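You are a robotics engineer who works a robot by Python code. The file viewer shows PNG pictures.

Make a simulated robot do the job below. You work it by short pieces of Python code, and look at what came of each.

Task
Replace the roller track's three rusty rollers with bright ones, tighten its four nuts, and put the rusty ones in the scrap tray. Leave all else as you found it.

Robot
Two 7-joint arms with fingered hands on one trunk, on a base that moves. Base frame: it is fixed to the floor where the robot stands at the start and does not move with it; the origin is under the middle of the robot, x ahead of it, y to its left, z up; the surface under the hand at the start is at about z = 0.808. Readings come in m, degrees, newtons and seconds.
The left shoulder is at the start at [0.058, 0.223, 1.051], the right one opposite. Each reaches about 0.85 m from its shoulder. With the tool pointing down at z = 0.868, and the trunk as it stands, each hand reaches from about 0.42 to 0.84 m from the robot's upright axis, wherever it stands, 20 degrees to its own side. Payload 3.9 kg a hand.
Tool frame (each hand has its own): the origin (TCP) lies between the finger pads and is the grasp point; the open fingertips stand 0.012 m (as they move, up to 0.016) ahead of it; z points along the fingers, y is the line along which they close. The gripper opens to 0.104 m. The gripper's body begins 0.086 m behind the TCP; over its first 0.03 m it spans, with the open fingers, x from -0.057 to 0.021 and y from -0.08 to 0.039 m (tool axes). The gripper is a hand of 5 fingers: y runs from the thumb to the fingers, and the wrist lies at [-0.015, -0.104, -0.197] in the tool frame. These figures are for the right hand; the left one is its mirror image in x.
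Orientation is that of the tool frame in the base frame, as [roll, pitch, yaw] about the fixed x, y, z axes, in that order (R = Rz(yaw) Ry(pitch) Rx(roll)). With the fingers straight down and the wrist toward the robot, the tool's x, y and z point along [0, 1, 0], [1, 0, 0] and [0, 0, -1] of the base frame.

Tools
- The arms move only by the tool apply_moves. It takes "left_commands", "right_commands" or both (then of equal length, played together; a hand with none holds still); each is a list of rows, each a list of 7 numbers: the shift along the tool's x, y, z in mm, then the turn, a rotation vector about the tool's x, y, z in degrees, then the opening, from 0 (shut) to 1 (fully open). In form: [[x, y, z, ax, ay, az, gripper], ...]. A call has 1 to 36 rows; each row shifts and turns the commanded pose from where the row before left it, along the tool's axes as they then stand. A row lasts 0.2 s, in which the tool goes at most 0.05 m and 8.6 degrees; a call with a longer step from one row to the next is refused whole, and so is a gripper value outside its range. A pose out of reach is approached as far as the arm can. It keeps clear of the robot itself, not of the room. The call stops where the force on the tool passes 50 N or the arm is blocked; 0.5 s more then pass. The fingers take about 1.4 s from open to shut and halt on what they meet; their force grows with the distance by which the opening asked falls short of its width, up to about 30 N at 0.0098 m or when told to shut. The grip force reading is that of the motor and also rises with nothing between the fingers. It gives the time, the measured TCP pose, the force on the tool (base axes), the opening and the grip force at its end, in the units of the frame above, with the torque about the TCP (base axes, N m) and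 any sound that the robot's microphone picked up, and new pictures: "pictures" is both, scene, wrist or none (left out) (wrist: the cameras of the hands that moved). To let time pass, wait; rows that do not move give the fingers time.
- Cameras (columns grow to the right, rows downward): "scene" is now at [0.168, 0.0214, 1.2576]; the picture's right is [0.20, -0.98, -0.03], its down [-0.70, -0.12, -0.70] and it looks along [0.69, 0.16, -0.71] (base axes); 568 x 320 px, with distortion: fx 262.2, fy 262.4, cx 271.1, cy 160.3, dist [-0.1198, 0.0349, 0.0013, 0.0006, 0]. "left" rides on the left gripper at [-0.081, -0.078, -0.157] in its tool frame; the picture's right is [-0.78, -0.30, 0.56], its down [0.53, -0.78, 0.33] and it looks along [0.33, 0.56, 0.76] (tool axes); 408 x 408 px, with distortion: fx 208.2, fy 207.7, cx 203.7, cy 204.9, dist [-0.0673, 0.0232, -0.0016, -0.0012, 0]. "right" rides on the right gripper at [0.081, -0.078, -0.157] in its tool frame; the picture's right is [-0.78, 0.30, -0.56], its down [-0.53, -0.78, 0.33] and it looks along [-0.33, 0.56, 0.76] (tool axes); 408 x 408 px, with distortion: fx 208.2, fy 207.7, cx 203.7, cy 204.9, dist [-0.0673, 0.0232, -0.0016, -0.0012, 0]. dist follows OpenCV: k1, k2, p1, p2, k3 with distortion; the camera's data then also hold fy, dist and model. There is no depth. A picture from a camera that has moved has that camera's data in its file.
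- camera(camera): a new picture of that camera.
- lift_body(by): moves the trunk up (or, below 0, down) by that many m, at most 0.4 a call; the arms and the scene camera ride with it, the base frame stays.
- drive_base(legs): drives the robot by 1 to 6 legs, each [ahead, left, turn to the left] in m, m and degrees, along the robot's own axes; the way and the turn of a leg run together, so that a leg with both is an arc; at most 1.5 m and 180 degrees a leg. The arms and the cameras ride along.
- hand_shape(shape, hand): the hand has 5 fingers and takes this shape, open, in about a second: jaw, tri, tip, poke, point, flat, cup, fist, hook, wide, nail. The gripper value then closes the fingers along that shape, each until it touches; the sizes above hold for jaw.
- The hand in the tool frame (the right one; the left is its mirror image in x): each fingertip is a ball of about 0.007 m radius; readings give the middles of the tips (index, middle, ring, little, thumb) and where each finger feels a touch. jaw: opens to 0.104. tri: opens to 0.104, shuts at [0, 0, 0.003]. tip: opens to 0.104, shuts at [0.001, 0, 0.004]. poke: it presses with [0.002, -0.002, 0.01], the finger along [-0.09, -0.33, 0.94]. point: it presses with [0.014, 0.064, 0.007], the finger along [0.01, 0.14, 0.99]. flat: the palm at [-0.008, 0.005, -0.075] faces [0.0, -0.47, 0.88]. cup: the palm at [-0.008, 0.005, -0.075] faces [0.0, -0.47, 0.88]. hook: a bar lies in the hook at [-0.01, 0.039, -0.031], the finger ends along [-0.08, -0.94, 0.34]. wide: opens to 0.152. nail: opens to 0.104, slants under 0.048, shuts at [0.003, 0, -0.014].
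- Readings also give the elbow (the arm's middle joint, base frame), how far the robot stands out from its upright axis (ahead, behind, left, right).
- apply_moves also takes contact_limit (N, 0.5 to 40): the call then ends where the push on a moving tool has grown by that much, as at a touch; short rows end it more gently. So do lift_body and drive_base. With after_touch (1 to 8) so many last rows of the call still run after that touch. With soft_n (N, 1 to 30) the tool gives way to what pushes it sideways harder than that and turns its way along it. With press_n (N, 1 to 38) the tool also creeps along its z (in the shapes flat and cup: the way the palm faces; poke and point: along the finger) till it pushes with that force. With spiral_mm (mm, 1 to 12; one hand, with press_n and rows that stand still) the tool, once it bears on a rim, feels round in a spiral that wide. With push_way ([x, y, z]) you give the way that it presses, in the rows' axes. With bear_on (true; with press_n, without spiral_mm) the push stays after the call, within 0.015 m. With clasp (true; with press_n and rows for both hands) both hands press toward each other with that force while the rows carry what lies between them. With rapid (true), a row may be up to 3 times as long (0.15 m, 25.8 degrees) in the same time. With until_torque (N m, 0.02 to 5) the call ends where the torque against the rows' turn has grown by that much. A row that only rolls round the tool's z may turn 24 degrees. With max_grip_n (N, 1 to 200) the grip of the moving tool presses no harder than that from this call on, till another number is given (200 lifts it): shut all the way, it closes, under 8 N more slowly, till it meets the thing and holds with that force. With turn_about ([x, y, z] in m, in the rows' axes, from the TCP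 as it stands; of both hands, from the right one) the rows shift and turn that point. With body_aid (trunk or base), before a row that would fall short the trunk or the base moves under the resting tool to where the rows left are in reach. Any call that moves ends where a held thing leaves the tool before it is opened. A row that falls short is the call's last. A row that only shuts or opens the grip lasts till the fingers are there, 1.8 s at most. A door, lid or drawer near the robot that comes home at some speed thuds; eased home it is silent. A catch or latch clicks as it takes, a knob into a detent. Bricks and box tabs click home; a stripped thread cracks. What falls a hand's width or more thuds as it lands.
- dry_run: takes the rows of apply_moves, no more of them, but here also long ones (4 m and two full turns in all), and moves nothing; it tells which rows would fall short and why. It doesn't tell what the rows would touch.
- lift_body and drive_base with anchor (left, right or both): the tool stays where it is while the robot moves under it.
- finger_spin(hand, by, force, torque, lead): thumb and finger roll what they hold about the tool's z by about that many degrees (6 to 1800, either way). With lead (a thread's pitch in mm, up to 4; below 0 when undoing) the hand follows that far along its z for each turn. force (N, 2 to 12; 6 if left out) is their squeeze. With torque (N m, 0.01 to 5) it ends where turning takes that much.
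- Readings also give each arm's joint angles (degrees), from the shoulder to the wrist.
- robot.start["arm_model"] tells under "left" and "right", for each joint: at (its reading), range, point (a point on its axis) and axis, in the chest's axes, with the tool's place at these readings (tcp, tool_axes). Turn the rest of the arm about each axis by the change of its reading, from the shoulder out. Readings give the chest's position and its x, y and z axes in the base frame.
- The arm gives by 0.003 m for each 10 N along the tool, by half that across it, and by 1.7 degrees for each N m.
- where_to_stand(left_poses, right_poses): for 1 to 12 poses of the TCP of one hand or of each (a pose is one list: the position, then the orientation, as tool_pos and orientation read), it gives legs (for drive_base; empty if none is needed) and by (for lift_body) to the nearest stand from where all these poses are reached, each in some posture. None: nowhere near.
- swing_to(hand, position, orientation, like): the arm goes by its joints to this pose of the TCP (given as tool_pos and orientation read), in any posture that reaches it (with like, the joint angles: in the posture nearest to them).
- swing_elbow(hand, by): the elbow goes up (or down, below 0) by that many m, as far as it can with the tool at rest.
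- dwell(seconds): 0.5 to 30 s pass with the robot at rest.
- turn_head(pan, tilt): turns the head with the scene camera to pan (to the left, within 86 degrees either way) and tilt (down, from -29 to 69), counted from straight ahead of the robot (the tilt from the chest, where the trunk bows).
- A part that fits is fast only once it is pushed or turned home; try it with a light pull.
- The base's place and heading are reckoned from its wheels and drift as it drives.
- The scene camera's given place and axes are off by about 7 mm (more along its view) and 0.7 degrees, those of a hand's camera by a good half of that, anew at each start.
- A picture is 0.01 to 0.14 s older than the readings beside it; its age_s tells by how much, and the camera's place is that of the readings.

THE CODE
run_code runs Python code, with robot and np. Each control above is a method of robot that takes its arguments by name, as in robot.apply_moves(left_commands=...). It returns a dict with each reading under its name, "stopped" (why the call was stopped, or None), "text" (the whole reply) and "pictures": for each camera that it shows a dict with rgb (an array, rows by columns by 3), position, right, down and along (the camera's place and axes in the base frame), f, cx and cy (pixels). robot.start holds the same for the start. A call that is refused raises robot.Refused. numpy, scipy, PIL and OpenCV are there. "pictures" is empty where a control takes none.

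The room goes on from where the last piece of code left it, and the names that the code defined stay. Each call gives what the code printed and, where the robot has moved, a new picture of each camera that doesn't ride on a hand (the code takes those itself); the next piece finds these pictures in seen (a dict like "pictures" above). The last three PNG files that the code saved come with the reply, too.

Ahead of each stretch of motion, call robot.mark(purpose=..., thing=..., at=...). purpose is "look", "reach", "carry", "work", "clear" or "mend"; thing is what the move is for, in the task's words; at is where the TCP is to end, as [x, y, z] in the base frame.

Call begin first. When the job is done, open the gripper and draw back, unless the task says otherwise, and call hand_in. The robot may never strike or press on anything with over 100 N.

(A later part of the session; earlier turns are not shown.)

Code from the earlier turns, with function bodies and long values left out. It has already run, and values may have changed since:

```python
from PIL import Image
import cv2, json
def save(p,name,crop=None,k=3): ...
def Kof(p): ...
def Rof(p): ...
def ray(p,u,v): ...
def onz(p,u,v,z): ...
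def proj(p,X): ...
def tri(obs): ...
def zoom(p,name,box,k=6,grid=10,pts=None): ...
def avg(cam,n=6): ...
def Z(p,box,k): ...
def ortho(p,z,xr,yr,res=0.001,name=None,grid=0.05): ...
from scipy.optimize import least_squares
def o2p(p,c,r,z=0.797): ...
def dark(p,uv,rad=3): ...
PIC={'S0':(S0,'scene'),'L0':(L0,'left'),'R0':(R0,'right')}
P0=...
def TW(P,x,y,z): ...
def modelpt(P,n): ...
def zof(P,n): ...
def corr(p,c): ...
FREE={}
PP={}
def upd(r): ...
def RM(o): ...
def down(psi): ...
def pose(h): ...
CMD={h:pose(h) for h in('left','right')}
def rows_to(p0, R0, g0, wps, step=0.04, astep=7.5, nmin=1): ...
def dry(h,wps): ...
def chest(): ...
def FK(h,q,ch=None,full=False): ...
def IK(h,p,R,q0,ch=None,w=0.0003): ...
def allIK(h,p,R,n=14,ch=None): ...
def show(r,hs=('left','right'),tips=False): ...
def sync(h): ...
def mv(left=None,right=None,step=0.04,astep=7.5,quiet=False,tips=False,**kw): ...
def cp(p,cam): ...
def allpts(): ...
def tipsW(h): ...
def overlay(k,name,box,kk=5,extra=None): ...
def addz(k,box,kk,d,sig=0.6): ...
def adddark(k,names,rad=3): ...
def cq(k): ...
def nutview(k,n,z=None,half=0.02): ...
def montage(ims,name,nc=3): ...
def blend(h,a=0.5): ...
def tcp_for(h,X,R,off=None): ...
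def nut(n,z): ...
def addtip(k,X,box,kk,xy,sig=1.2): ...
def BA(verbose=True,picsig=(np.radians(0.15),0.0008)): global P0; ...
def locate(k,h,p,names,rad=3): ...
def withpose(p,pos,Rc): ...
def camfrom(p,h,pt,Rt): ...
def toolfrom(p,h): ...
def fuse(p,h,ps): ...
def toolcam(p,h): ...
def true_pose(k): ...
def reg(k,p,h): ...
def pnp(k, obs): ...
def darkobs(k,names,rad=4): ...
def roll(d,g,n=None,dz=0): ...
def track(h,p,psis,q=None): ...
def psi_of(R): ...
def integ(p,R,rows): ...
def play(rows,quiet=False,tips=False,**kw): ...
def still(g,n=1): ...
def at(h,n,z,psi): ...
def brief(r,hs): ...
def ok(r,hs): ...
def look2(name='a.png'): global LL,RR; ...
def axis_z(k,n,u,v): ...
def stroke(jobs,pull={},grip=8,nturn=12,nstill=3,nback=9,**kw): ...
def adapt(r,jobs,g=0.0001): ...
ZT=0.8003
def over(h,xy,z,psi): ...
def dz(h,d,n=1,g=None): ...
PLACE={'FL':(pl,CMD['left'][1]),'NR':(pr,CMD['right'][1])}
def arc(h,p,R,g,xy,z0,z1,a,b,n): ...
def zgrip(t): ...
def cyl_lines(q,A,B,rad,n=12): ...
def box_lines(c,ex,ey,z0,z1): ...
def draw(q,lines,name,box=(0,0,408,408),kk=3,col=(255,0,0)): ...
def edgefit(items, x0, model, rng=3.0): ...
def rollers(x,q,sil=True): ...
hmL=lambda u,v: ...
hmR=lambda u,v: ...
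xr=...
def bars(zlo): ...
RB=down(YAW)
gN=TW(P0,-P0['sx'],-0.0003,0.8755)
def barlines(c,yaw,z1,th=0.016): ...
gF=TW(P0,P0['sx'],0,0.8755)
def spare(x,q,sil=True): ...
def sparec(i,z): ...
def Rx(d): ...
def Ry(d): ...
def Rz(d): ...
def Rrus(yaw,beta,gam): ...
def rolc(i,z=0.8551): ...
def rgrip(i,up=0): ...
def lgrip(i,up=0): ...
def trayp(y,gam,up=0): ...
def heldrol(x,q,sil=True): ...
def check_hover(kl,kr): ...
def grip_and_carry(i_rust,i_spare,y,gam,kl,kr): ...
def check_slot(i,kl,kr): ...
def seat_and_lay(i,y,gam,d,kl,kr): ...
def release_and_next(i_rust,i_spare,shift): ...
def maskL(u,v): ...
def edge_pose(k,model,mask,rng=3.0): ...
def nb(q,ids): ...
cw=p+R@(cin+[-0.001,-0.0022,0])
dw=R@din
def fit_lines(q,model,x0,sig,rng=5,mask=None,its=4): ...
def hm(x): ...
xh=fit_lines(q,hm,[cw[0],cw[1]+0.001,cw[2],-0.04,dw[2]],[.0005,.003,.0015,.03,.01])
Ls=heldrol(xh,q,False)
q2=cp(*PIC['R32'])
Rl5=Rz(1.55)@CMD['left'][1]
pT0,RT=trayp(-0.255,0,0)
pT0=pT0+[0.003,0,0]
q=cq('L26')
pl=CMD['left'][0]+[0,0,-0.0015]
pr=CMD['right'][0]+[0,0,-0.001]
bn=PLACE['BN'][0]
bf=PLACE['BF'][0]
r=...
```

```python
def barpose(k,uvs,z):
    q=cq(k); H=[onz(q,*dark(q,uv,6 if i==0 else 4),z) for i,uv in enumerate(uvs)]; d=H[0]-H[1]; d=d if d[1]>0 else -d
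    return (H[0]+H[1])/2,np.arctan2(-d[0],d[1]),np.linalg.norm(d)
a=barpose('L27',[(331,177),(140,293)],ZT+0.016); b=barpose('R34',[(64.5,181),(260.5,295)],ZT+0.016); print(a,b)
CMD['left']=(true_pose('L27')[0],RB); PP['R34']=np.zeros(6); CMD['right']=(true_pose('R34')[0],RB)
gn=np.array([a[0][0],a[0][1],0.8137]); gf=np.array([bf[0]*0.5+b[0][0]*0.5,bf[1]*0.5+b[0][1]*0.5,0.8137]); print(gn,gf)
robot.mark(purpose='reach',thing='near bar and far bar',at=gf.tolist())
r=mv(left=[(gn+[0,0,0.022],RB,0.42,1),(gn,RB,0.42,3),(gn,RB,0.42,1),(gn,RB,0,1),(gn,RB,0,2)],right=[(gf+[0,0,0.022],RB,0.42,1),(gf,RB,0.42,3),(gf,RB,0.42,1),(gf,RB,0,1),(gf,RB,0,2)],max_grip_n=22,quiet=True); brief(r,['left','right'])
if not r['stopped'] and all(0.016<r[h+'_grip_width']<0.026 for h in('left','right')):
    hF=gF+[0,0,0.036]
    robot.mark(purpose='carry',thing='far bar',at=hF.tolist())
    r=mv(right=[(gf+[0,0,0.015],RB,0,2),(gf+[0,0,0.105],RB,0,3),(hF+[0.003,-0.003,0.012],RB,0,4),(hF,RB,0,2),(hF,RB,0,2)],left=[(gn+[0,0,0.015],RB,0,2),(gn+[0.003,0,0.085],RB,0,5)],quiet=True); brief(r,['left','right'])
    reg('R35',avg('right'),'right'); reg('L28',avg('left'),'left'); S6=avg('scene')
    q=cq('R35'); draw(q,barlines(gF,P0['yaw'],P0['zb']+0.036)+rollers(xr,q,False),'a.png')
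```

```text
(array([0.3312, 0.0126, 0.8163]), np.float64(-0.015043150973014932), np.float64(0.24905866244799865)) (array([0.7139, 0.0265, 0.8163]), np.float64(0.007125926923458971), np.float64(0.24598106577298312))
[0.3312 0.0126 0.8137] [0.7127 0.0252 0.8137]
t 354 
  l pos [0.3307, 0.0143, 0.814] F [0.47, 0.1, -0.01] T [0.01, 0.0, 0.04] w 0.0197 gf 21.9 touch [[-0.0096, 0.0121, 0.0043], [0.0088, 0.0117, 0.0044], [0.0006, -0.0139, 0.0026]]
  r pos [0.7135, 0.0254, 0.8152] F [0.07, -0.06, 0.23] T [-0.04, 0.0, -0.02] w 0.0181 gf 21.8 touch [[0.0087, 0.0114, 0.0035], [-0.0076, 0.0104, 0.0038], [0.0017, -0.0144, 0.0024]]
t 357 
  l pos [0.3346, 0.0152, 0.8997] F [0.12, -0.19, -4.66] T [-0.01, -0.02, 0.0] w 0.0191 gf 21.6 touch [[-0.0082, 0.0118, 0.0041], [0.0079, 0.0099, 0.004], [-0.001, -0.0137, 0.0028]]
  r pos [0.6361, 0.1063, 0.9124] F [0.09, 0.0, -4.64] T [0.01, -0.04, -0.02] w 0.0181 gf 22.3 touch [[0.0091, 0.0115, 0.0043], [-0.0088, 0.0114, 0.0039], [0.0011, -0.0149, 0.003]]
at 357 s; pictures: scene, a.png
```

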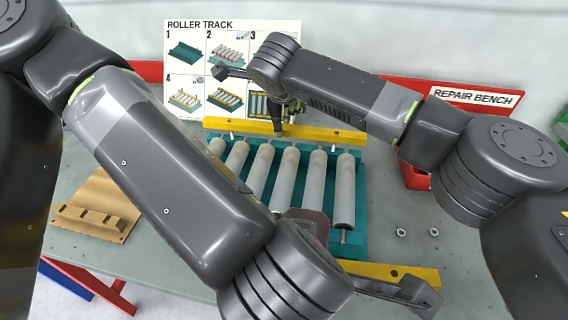

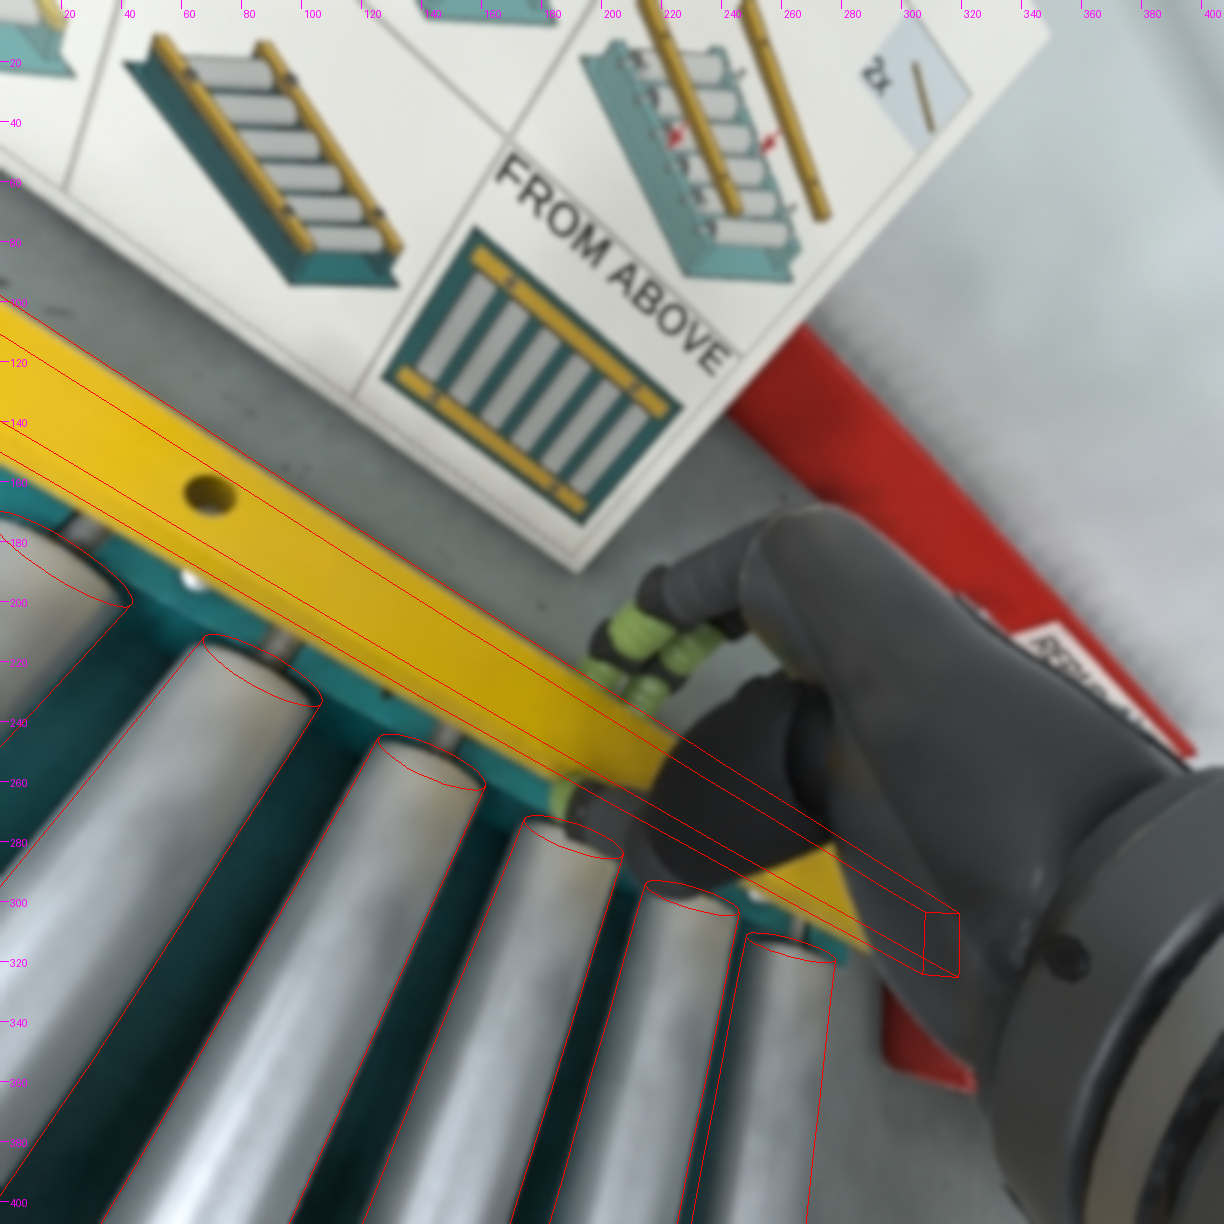

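```python
def maskR(u,v): return (u>180 and 165<v<305) or (u>275 and v>165)
def barmodel(x,side=1,full=False):
    cx,cy,cz,yaw,tilt,rol=x; R=Rz(np.degrees(yaw))@Rx(np.degrees(tilt))@Ry(np.degrees(rol)); c=np.array([cx,cy,cz]); w=0.013
    f=lambda P:np.array(P)@R.T+c
    ys=np.linspace(0.02,0.18,20)*side; y2=np.linspace(-0.085,-0.135,6)*side
    L_=[f([[w,y,0] for y in ys]),f([[-w,y,-0.016] for y in ys]),f([[-w,y,0] for y in ys]),f([[-w,y,-0.016] for y in y2]),f([[0.006*np.cos(t),side*0.1243+0.006*np.sin(t),0] for t in np.linspace(0,2*np.pi,17)[:-1]])]
    return L_
def farr(q): return sum([cyl_lines(q,TW(P0,0.0,(3.5-j)*0.0621,0.8551),TW(P0,0.08,(3.5-j)*0.0621,0.8551),0.02,10)[:2] for j in range(1,7)],[])
def holes(x):
    R=Rz(np.degrees(x[3]))@Rx(np.degrees(x[4]))@Ry(np.degrees(x[5])); return [x[:3]+R@np.array([0,s_*0.1243,-0.016]) for s_ in(1,-1)]
XB={}
for k,up in(('R22',0.045),('R35',0.036)):
    p,h=PIC[k]; o=dark(p,proj(cp(p,h),FREE['sh_r'])[0],1)
    print(k,edge_pose(k,farr,maskR),true_pose(k)[0])
    q=cq(k); x=fit_lines(q,barmodel,[gF[0],gF[1],true_pose(k)[0][2]+0.003,P0['yaw'],0,0],[.004,.004,.001,.03,.015,.03],mask=maskR); XB[k]=x
    print(x,'holes - studs',[((H-modelpt(P0,n))*1000).round(1) for H,n in zip(holes(x),('FL','FR'))])
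montage([draw(cq(k),barmodel(XB[k]),None,(0,80,300,330),3) for k in XB],'a.png'); zoom(S6,'b.png',(190,100,380,170),8)
```

```text
R22 (72, np.float64(0.38)) [0.6362 0.1052 0.9198]
n 66 med 0.56
[ 0.6347  0.1047  0.9234 -0.0254 -0.0057  0.0363] holes - studs [array([-2.6, -0.8, 20.9]), array([-2.7, -0.7, 22.3])]
R35 (80, np.float64(0.51)) [0.6365 0.106  0.912 ]
n 60 med 0.59
[ 0.6331  0.103   0.9175 -0.024   0.0104  0.0345] holes - studs [array([-4.3, -2.2, 17. ]), array([-4.1, -2.2, 14.4])]
at 357 s; pictures: a.png, b.png
```

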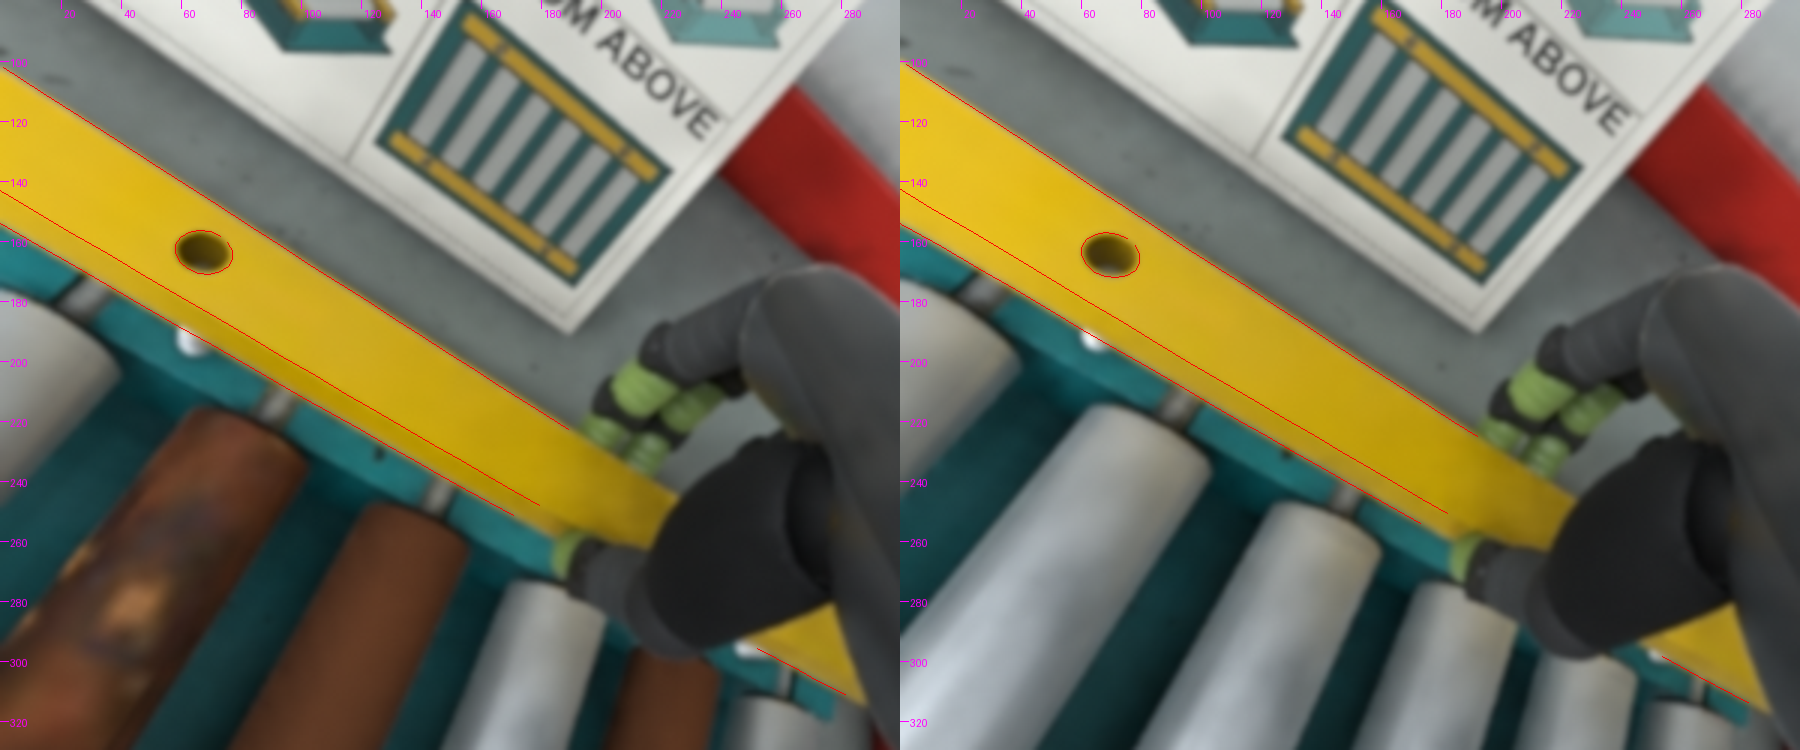

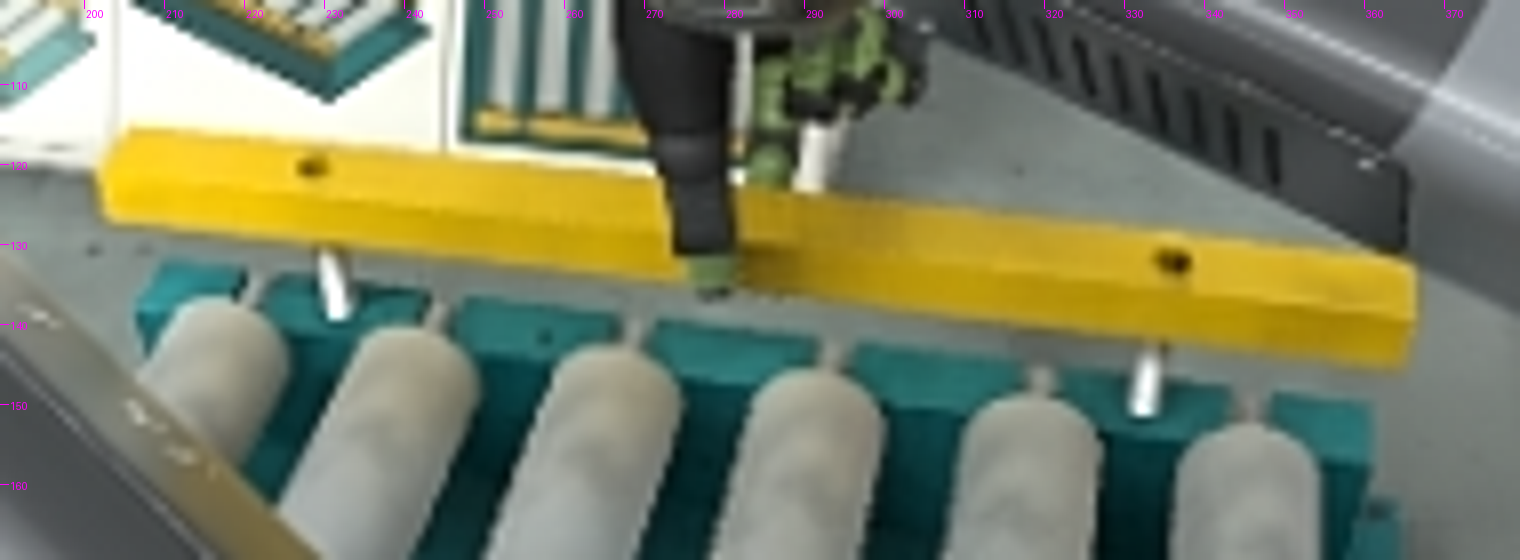

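```python
for k in('R22','R35'):
    q=cq(k); z=true_pose(k)[0][2]+0.003
    x=fit_lines(q,barmodel,[gF[0],gF[1],z,P0['yaw'],0,0],[.004,.004,.00005,.03,.0005,.001],mask=maskR); XB[k]=x
    print(k,x,[((H-modelpt(P0,n))*1000).round(1) for H,n in zip(holes(x),('FL','FR'))])
PIC['S6']=(S6,'scene'); s6=lambda x,y:(190+x/8-.5,100+y/8-.5)
o=[(np.array([*modelpt(P0,'FL')[:2],0.8625]),*s6(338,314),0.5),(np.array([*modelpt(P0,'FR')[:2],0.8625]),*s6(1142,412),0.5)]+darkobs('S6',['hnr','hfr','E','F'],2)
p,h=PIC['S6']; X=np.array([a[0] for a in o]); U=np.array([a[1:3] for a in o]); print((U-proj(cp(p,h),X)).round(1))
print(pnp('S6',o))
q=cq('S6'); z=true_pose('R35')[0][2]+0.003
for n,uv in(('FL',(228.6,120.2)),('FR',(336.2,132.2))):
    uv=dark(q,uv,2); print(n,((onz(q,*uv,z)-modelpt(P0,n))*1000).round(1))
print(tri([(q,*dark(q,(228.6,120.2),2)),(cq('R35'),69.8,164.8)]),modelpt(P0,'FL'))
```

```text
n 62 med 0.74
R22 [ 0.635   0.104   0.9228 -0.0212 -0.      0.0003] [array([-2.3, -1.4, 21. ]), array([-1.3, -1.3, 21. ])]
n 58 med 1.16
R35 [ 0.6338  0.1042  0.915  -0.0315  0.0001  0.0002] [array([-2.1, -1.2, 13.1]), array([-3.8, -1.1, 13.1])]
[[-0.4  1.3]
 [-0.5  1.4]
 [ 0.2 -0.2]]
[[0.3, -0.9], [0.4, -0.9], [-0.3, 0.6]]
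FL [ 1.   1.3 29.1]
FR [ 0.7 -1.6 29.1]
(array([0.6353, 0.2277, 0.9194]), [0.7, 0.7]) [0.6399 0.2297 0.8858]
at 357 s; pictures: none, as the robot has not moved
```

```python
def yedges(p,u):
    im=p['rgb'].astype(float); c=cv2.GaussianBlur((im[...,0]+im[...,1])/2-im[...,2],(0,0),0.6)[:,u]; 
    v=np.where(c>55)[0]; v=v[v>95]; 
    runs=np.split(v,np.where(np.diff(v)>1)[0]+1); v=max(runs,key=len); a,b=v[0],v[-1]
    return round(a-(c[a]-55)/(c[a]-c[a-1]),2),round(b+(c[b]-55)/(c[b]-c[b+1]),2)
for u in(5,30,100,130,160,180,270,280): print(u,[yedges(PIC[k][0],u) for k in('R21','R22','R23','R35')])
for k in('R22','R23','R35'): print(k,dark(PIC[k][0],(68,164),9))
# picture shift per mm of bar motion in the hand
q=toolcam(PIC['R35'][0],'right')
for X in([0.1243,0,-0.003],[0.03,0.013,-0.003],[-0.11,-0.013,0.013]):
    X=np.array(X); print(X,proj(q,X)[0].round(1),[(proj(q,X+d)[0]-proj(q,X)[0]).round(2) for d in np.eye(3)*0.001])
```

```text
5 [(np.float64(101.88), np.float64(152.59)), (np.float64(104.61), np.float64(157.26)), (np.float64(102.2), np.float64(154.91)), (np.float64(102.43), np.float64(157.14))]
30 [(np.float64(117.98), np.float64(168.41)), (np.float64(120.44), np.float64(172.13)), (np.float64(118.21), np.float64(169.38)), (np.float64(118.57), np.float64(172.24))]
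100 [(np.float64(163.57), np.float64(207.93)), (np.float64(165.24), np.float64(212.37)), (np.float64(164.01), np.float64(210.01)), (np.float64(164.58), np.float64(212.97))]
130 [(np.float64(182.84), np.float64(227.39)), (np.float64(184.21), np.float64(228.63)), (np.float64(183.32), np.float64(227.16)), (np.float64(184.17), np.float64(229.98))]
160 [(np.float64(202.05), np.float64(241.76)), (np.float64(203.25), np.float64(245.44)), (np.float64(202.84), np.float64(243.63)), (np.float64(203.6), np.float64(246.62))]
180 [(np.float64(214.96), np.float64(254.8)), (np.float64(215.96), np.float64(255.96)), (np.float64(215.66), np.float64(253.45)), (np.float64(216.59), np.float64(257.54))]
270 [(np.float64(283.56), np.float64(302.68)), (np.float64(283.58), np.float64(304.59)), (np.float64(283.47), np.float64(304.19)), (np.float64(283.67), np.float64(306.66))]
280 [(np.float64(98.86), np.float64(135.35)), (np.float64(127.39), np.float64(162.22)), (np.float64(125.48), np.float64(127.2)), (np.float64(123.29), np.float64(159.63))]
R22 [ 66.3008 163.497 ]
R23 [ 66.0823 162.6373]
R35 [ 68.6559 164.2626]
[ 0.1243  0.     -0.003 ] [ 68.5 161.6] [array([-1.32, -0.82]), array([ 0.89, -0.91]), array([-0.08,  0.68])]
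[ 0.03   0.013 -0.003] [180.2 215.3] [array([-0.91, -0.58]), array([ 0.4 , -0.89]), array([-0.53,  0.33])]
[-0.11  -0.013  0.013] [266.2 301.9] [array([-0.58, -0.31]), array([ 0.13, -0.89]), array([-0.69, -0.01])]
at 357 s; pictures: none, as the robot has not moved
```

```python
print(psi_of(true_pose('R35')[1]),psi_of(CMD['right'][1]))
pr=CMD['right'][0]+[0.002,0.0005,0]; Rf=Rz(0.2)@CMD['right'][1]
robot.mark(purpose='carry',thing='far bar',at=gF.tolist())
r=mv(right=[(pr-[0,0,0.002],Rf,0,2),(pr-[0,0,0.040],None,0,10)],contact_limit=5,quiet=True); brief(r,['right']); print(r['right_contact_force'])
reg('R36',avg('right'),'right'); save(PIC['R36'][0],'a.png',k=2); zoom(avg('scene'),'b.png',(190,100,380,170),8)
```

```text
-1.3457365090241025 -1.429910844301578
t 359 
  r pos [0.6396, 0.1071, 0.875] F None T [-0.03, 0.0, 0.03] w 0.0180 gf 22.1 touch [[0.0087, 0.0109, 0.0039], [-0.0088, 0.0109, 0.0038], [0.0007, -0.0151, 0.0035]]
[-2.0, 1.1, -1.1]
at 359 s; pictures: scene, a.png, b.png
```

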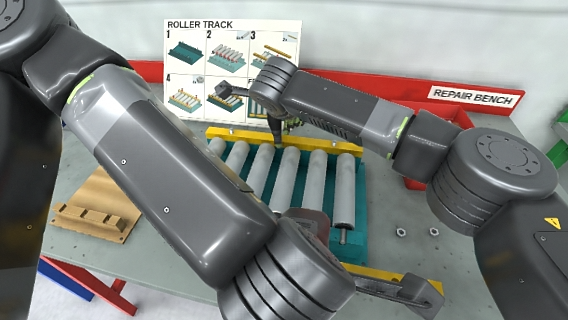

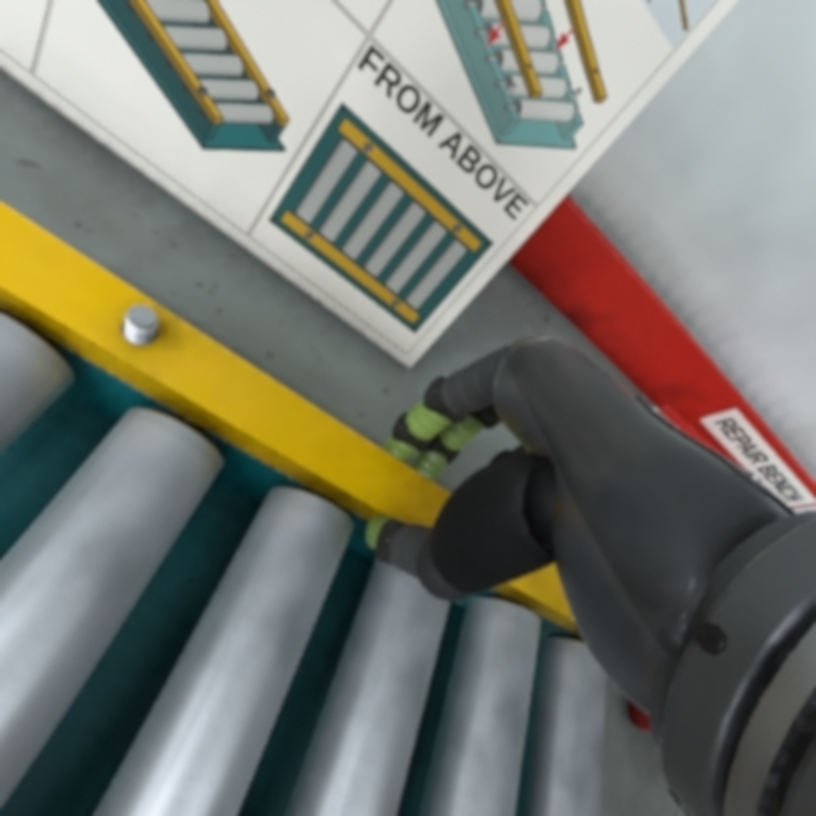

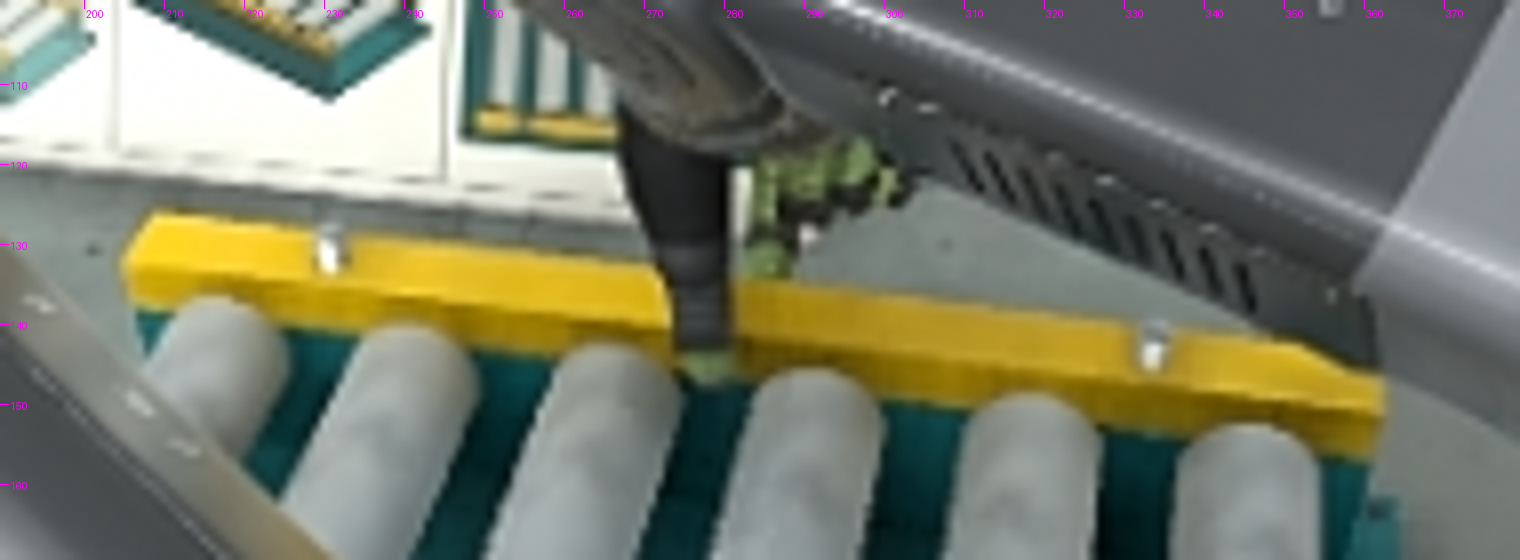

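```python
pr=CMD['right'][0]+[-0.0005,0,0]; hN=gN+[0,0,0.036]; pl=CMD['left'][0]
robot.mark(purpose='carry',thing='near bar',at=hN.tolist())
r=mv(right=[(pr,None,0,1),(pr,None,0.42,1),(pr+[0,0,0.04],None,0.42,2),(pr+[-0.02,-0.04,0.075],None,0.42,2),((0.49,-0.235,0.90),down(29),0.42,9)],
     left=[(pl,None,0,2),(pl+[0.015,0.015,0.025],RB,0,2),(hN+[-0.003,-0.003,0.012],RB,0,6),(hN,RB,0,2)],quiet=True); brief(r,['left','right'])
reg('L29',avg('left'),'left'); print(pnp('L29',darkobs('L29',['G','H','I','hnr','hnl'],3)),true_pose('L29')[0],psi_of(true_pose('L29')[1]),CMD['left'][0])
def maskL2(u,v): return (u<222 and 160<v<290) or (u<135 and v>160 and u+v*0.45<250)
for k in('L14','L29'):
    q=cq(k); z=true_pose(k)[0][2]+0.003
    x=fit_lines(q,lambda x:barmodel(x,-1),[gN[0],gN[1],z,P0['yaw'],0,0],[.004,.004,.001,.03,.015,.01],mask=maskL2); XB[k]=x
    print(k,x,[((H-modelpt(P0,n))*1000).round(1) for H,n in zip(holes(x),('NL','NR'))],dark(q,(331,158),9))
montage([draw(cq(k),barmodel(XB[k],-1),None,(100,70,408,330),3) for k in('L14','L29')],'a.png')
```

```text
t 365 
  l pos [0.4176, 0.1128, 0.9132] F None T [0.02, 0.01, 0.02] w 0.0176 gf 22.2 touch [[-0.0091, 0.0119, 0.0041], [0.0074, 0.0121, 0.004], [0.0001, -0.0141, 0.0035]]
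  r pos [0.4906, -0.2357, 0.8995] F None T [0.01, 0.01, -0.02] w 0.0436 gf 0.0 touch []
[[0.0, -0.1], [0.0, 0.1], [-0.0, -0.2], [-0.2, 0.5]] [0.4164 0.1121 0.9137] -0.9841445702735323 [0.4166 0.1106 0.9115]
n 71 med 0.46
L14 [ 0.4151  0.1111  0.9253 -0.0296 -0.0001  0.0272] [array([-1.4,  0.2, 23.4]), array([-2.5,  0.3, 23.5])] [331.0913 157.7998]
n 72 med 0.4
L29 [ 0.4151  0.1111  0.9175 -0.035   0.0125  0.0568] [array([-1.1,  0.3, 17.3]), array([-3.6,  0.5, 14.1])] [335.2188 159.1036]
at 365 s; pictures: scene, a.png
```

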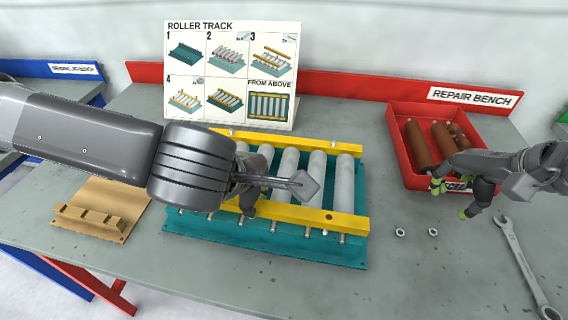

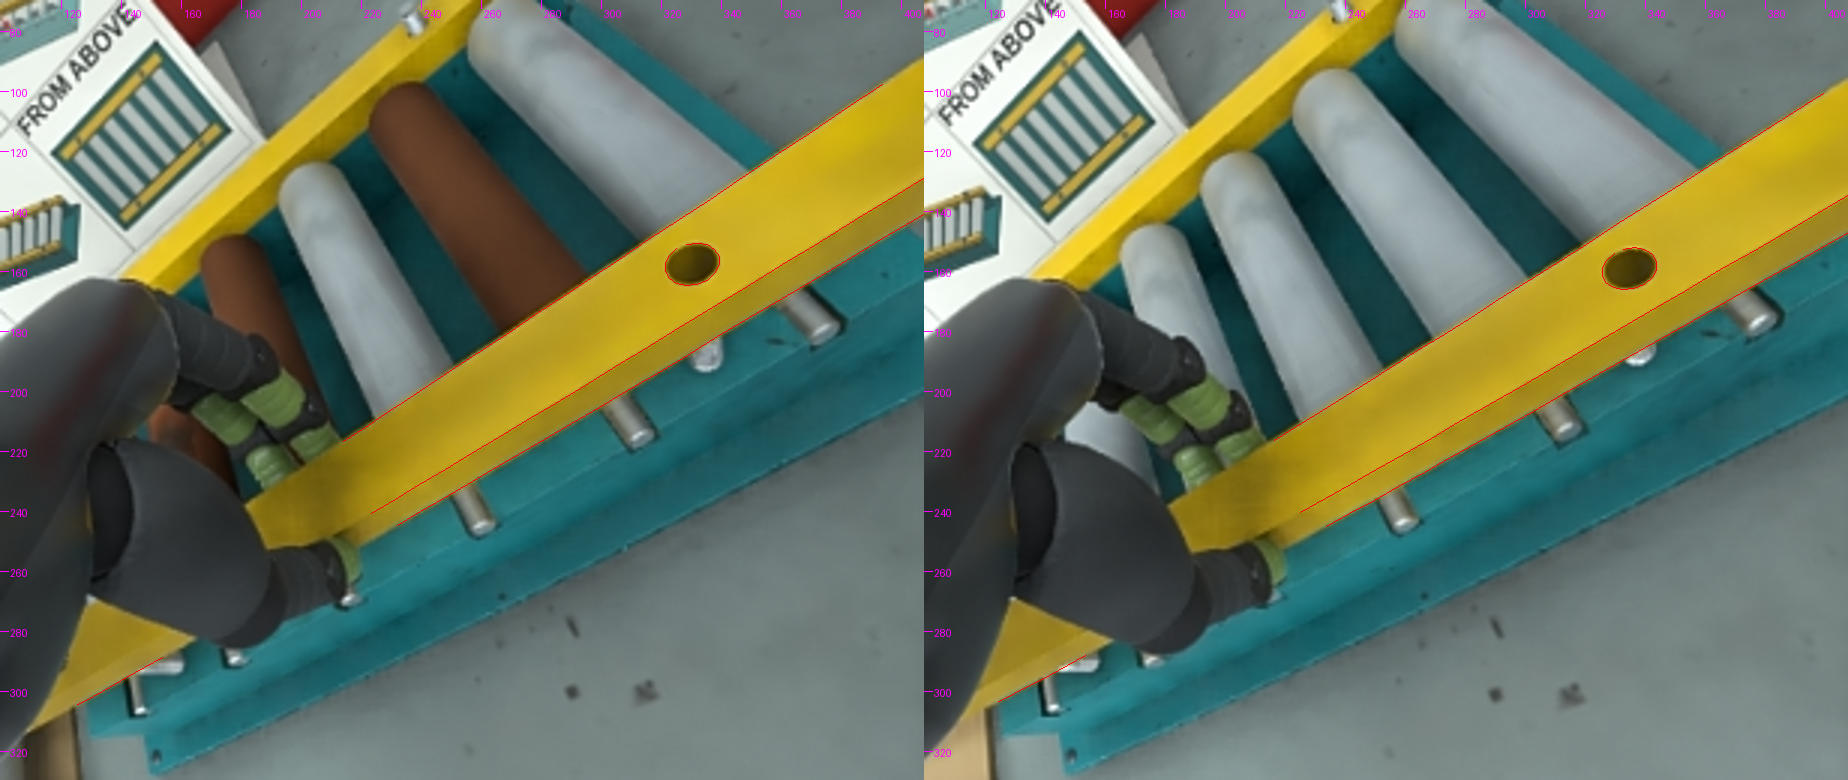

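```python
pl=CMD['left'][0]+[0.0013,-0.0003,0]; Rn=Rz(0.45)@CMD['left'][1]
robot.mark(purpose='carry',thing='near bar',at=gN.tolist())
r=mv(left=[(pl-[0,0,0.002],Rn,0,2),(pl-[0,0,0.040],None,0,10)],contact_limit=5,quiet=True); brief(r,['left']); print(r['left_contact_force'])
reg('L30',avg('left'),'left'); save(PIC['L30'][0],'a.png',k=3)
```

```text
t 366 stopped in row 6 (left hand): the force on the tool changed by as much as was asked; the commanded pose now lies on the row's line, as far along as the tool got
  l pos [0.4181, 0.1116, 0.9037] F None T [0.02, -0.02, -0.01] w 0.0178 gf 21.9 touch [[-0.0093, 0.0124, 0.0036], [0.0087, 0.0119, 0.0035], [0.0005, -0.0137, 0.003]]
[-0.1, 2.5, -4.9]
at 366 s; pictures: scene, a.png
```

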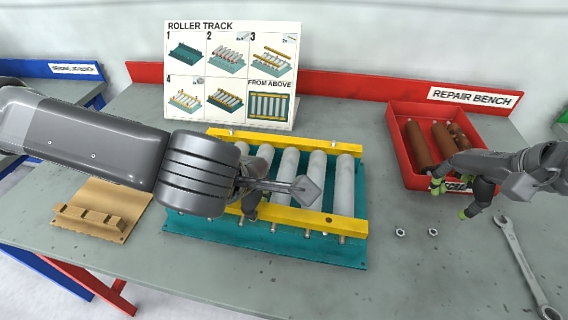

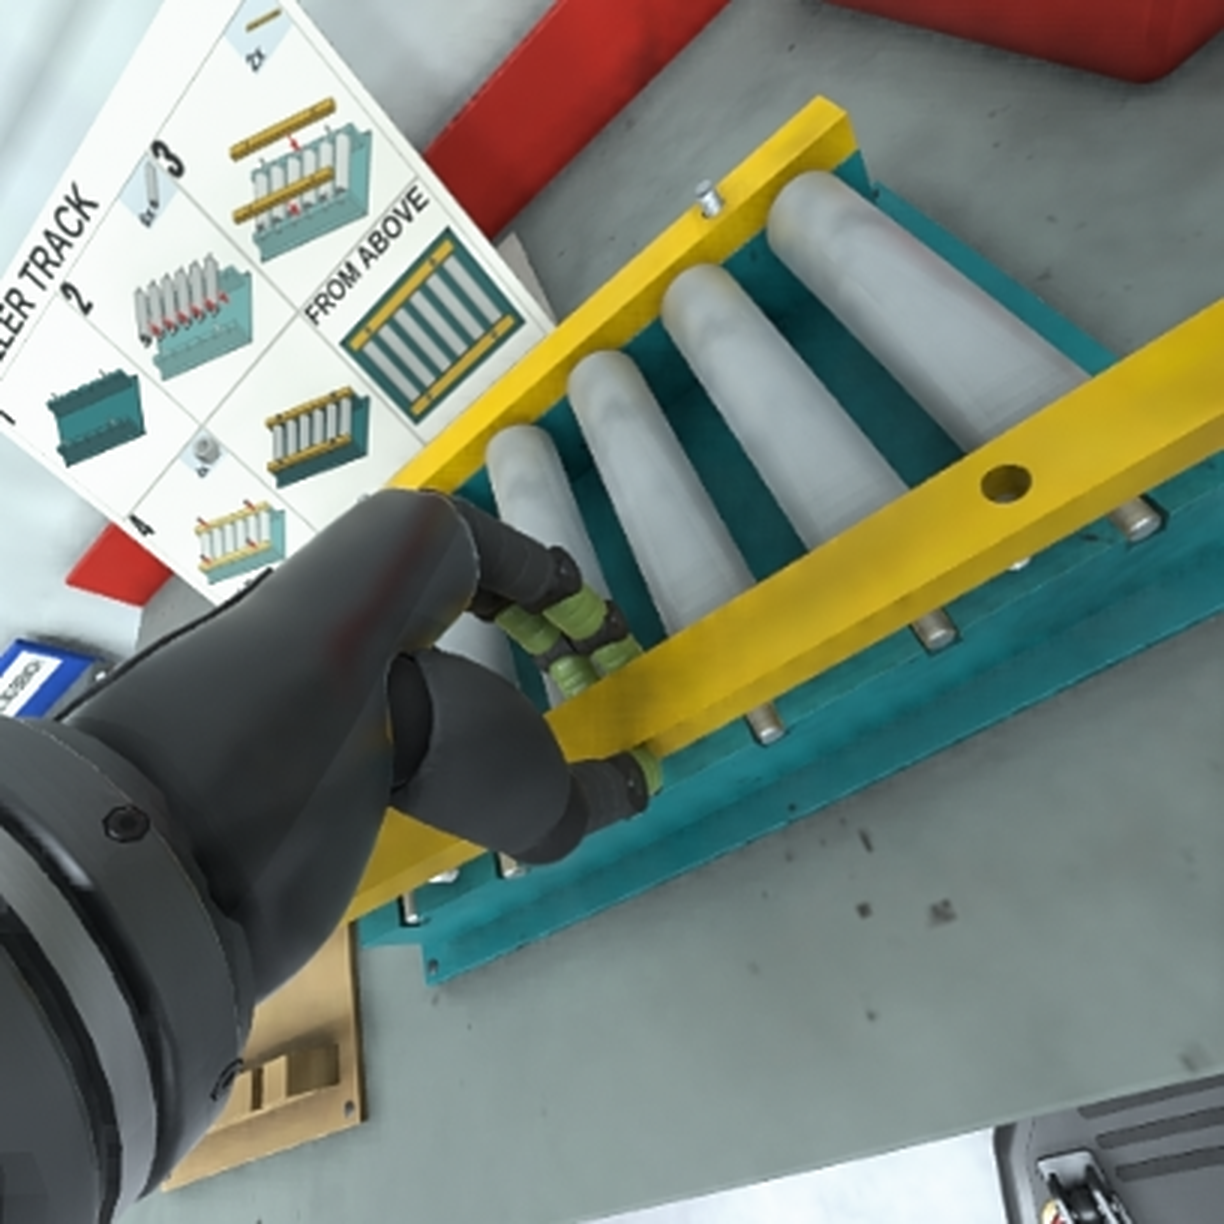

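```python
print(pnp('L30',darkobs('L30',['G','H','I','hnr','hnl'],3)),true_pose('L30')[0],psi_of(true_pose('L30')[1]))
k='L30'; q=cq(k); z=true_pose(k)[0][2]+0.003
x=fit_lines(q,lambda x:barmodel(x,-1),[gN[0],gN[1],z,P0['yaw'],0.02,0],[.004,.004,.001,.03,.03,.01],mask=maskL2); XB[k]=x
print(k,x,[((H-modelpt(P0,n))*1000).round(1) for H,n in zip(holes(x),('NL','NR'))],dark(q,(335,161),9))
studs=sum([cyl_lines(q,nut(n,0.8625),nut(n,0.8905),0.005) for n in('NL','NR')],[])
montage([draw(q,barmodel(x,-1)+studs,None,(300,140,370,210),10),draw(q,barmodel(x,-1)+studs,None,(105,255,175,325),10)],'a.png')
S7=avg('scene'); zoom(S7,'b.png',(280,190,380,260),12)
RR=avg('right'); save(RR,'c.png',k=2)
```

```text
[[0.0, 0.0], [0.1, 0.0], [-0.1, -0.2], [-0.2, 0.3]] [0.4175 0.1112 0.9046] -0.4525880500655563
n 75 med 0.42
L30 [ 0.4162  0.1098  0.9084 -0.0215  0.0387  0.0451] [array([-1.5, -0.5, 11.4]), array([-0.6, -0.3,  1.8])] [335.4267 160.5412]
at 366 s; pictures: a.png, b.png, c.png
```

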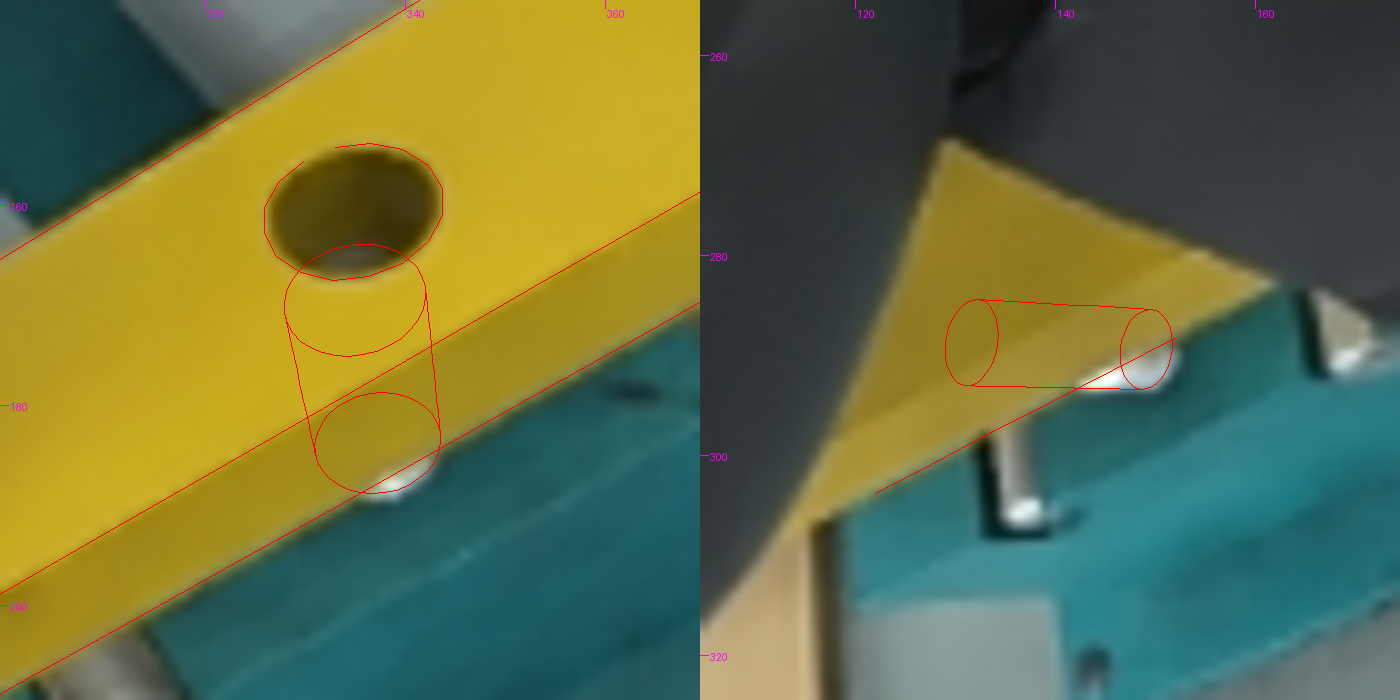

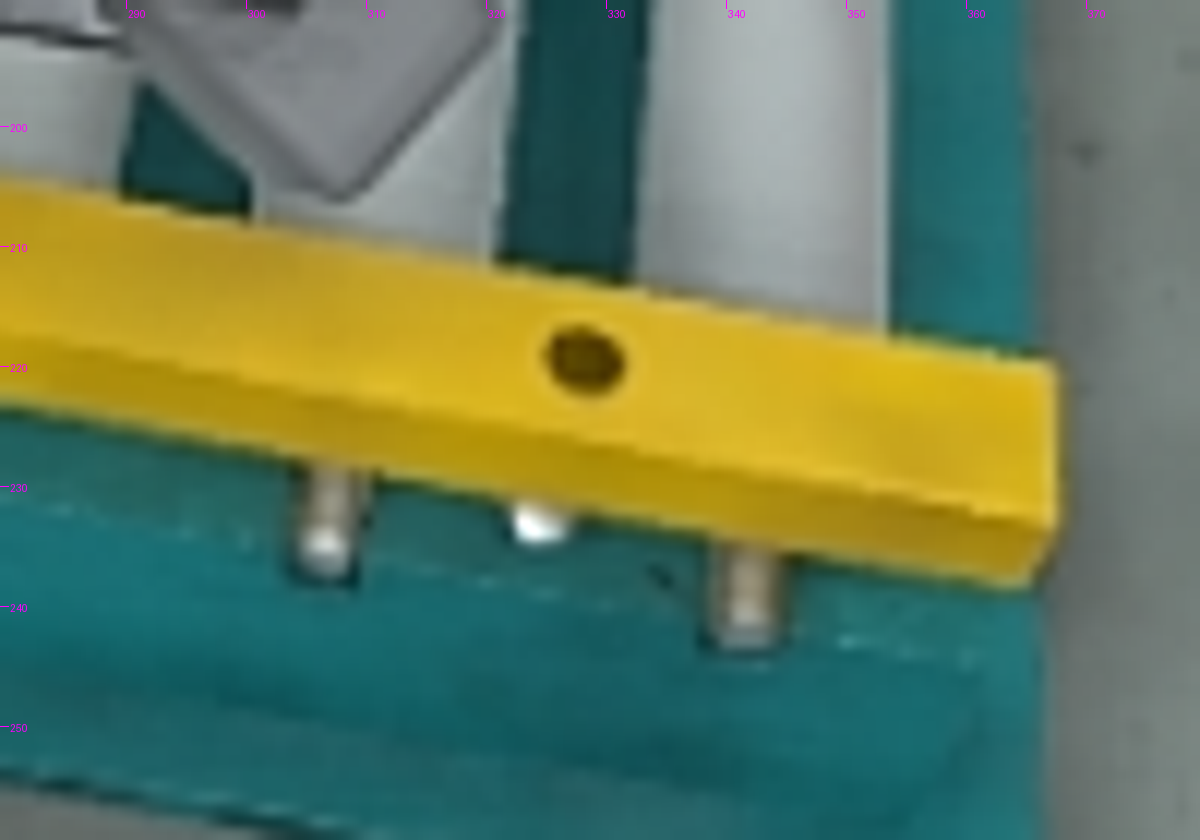

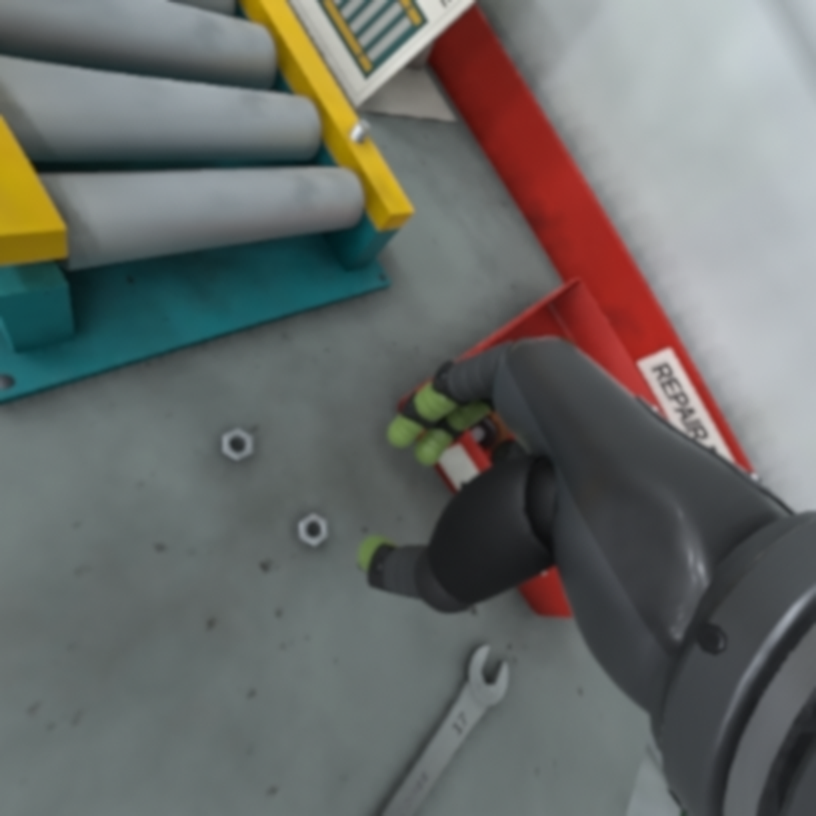

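```python
pl=CMD['left'][0]+[0.0003,0.0016,0]; Rn=Rz(-0.2)@Rx(-1.3)@CMD['left'][1]
robot.mark(purpose='carry',thing='near bar',at=gN.tolist())
r=mv(left=[(pl,Rn,0,2),(pl-[0,0,0.031],None,0,10)],contact_limit=6,quiet=True); brief(r,['left']); print(r['left_contact_force'])
reg('L31',avg('left'),'left'); save(PIC['L31'][0],'a.png',k=3)
```

```text
t 370 stopped in row 12 (left hand): the force on the tool changed by as much as was asked; the commanded pose now lies on the row's line, as far along as the tool got
  l pos [0.4164, 0.1127, 0.875] F None T [0.0, -0.08, 0.02] w 0.0179 gf 21.9 touch [[-0.0089, 0.0121, 0.0043], [0.0077, 0.013, 0.0045], [-0.0014, -0.0138, 0.0033]]
[0.6, -0.3, -2.2]
at 370 s; pictures: scene, a.png
```

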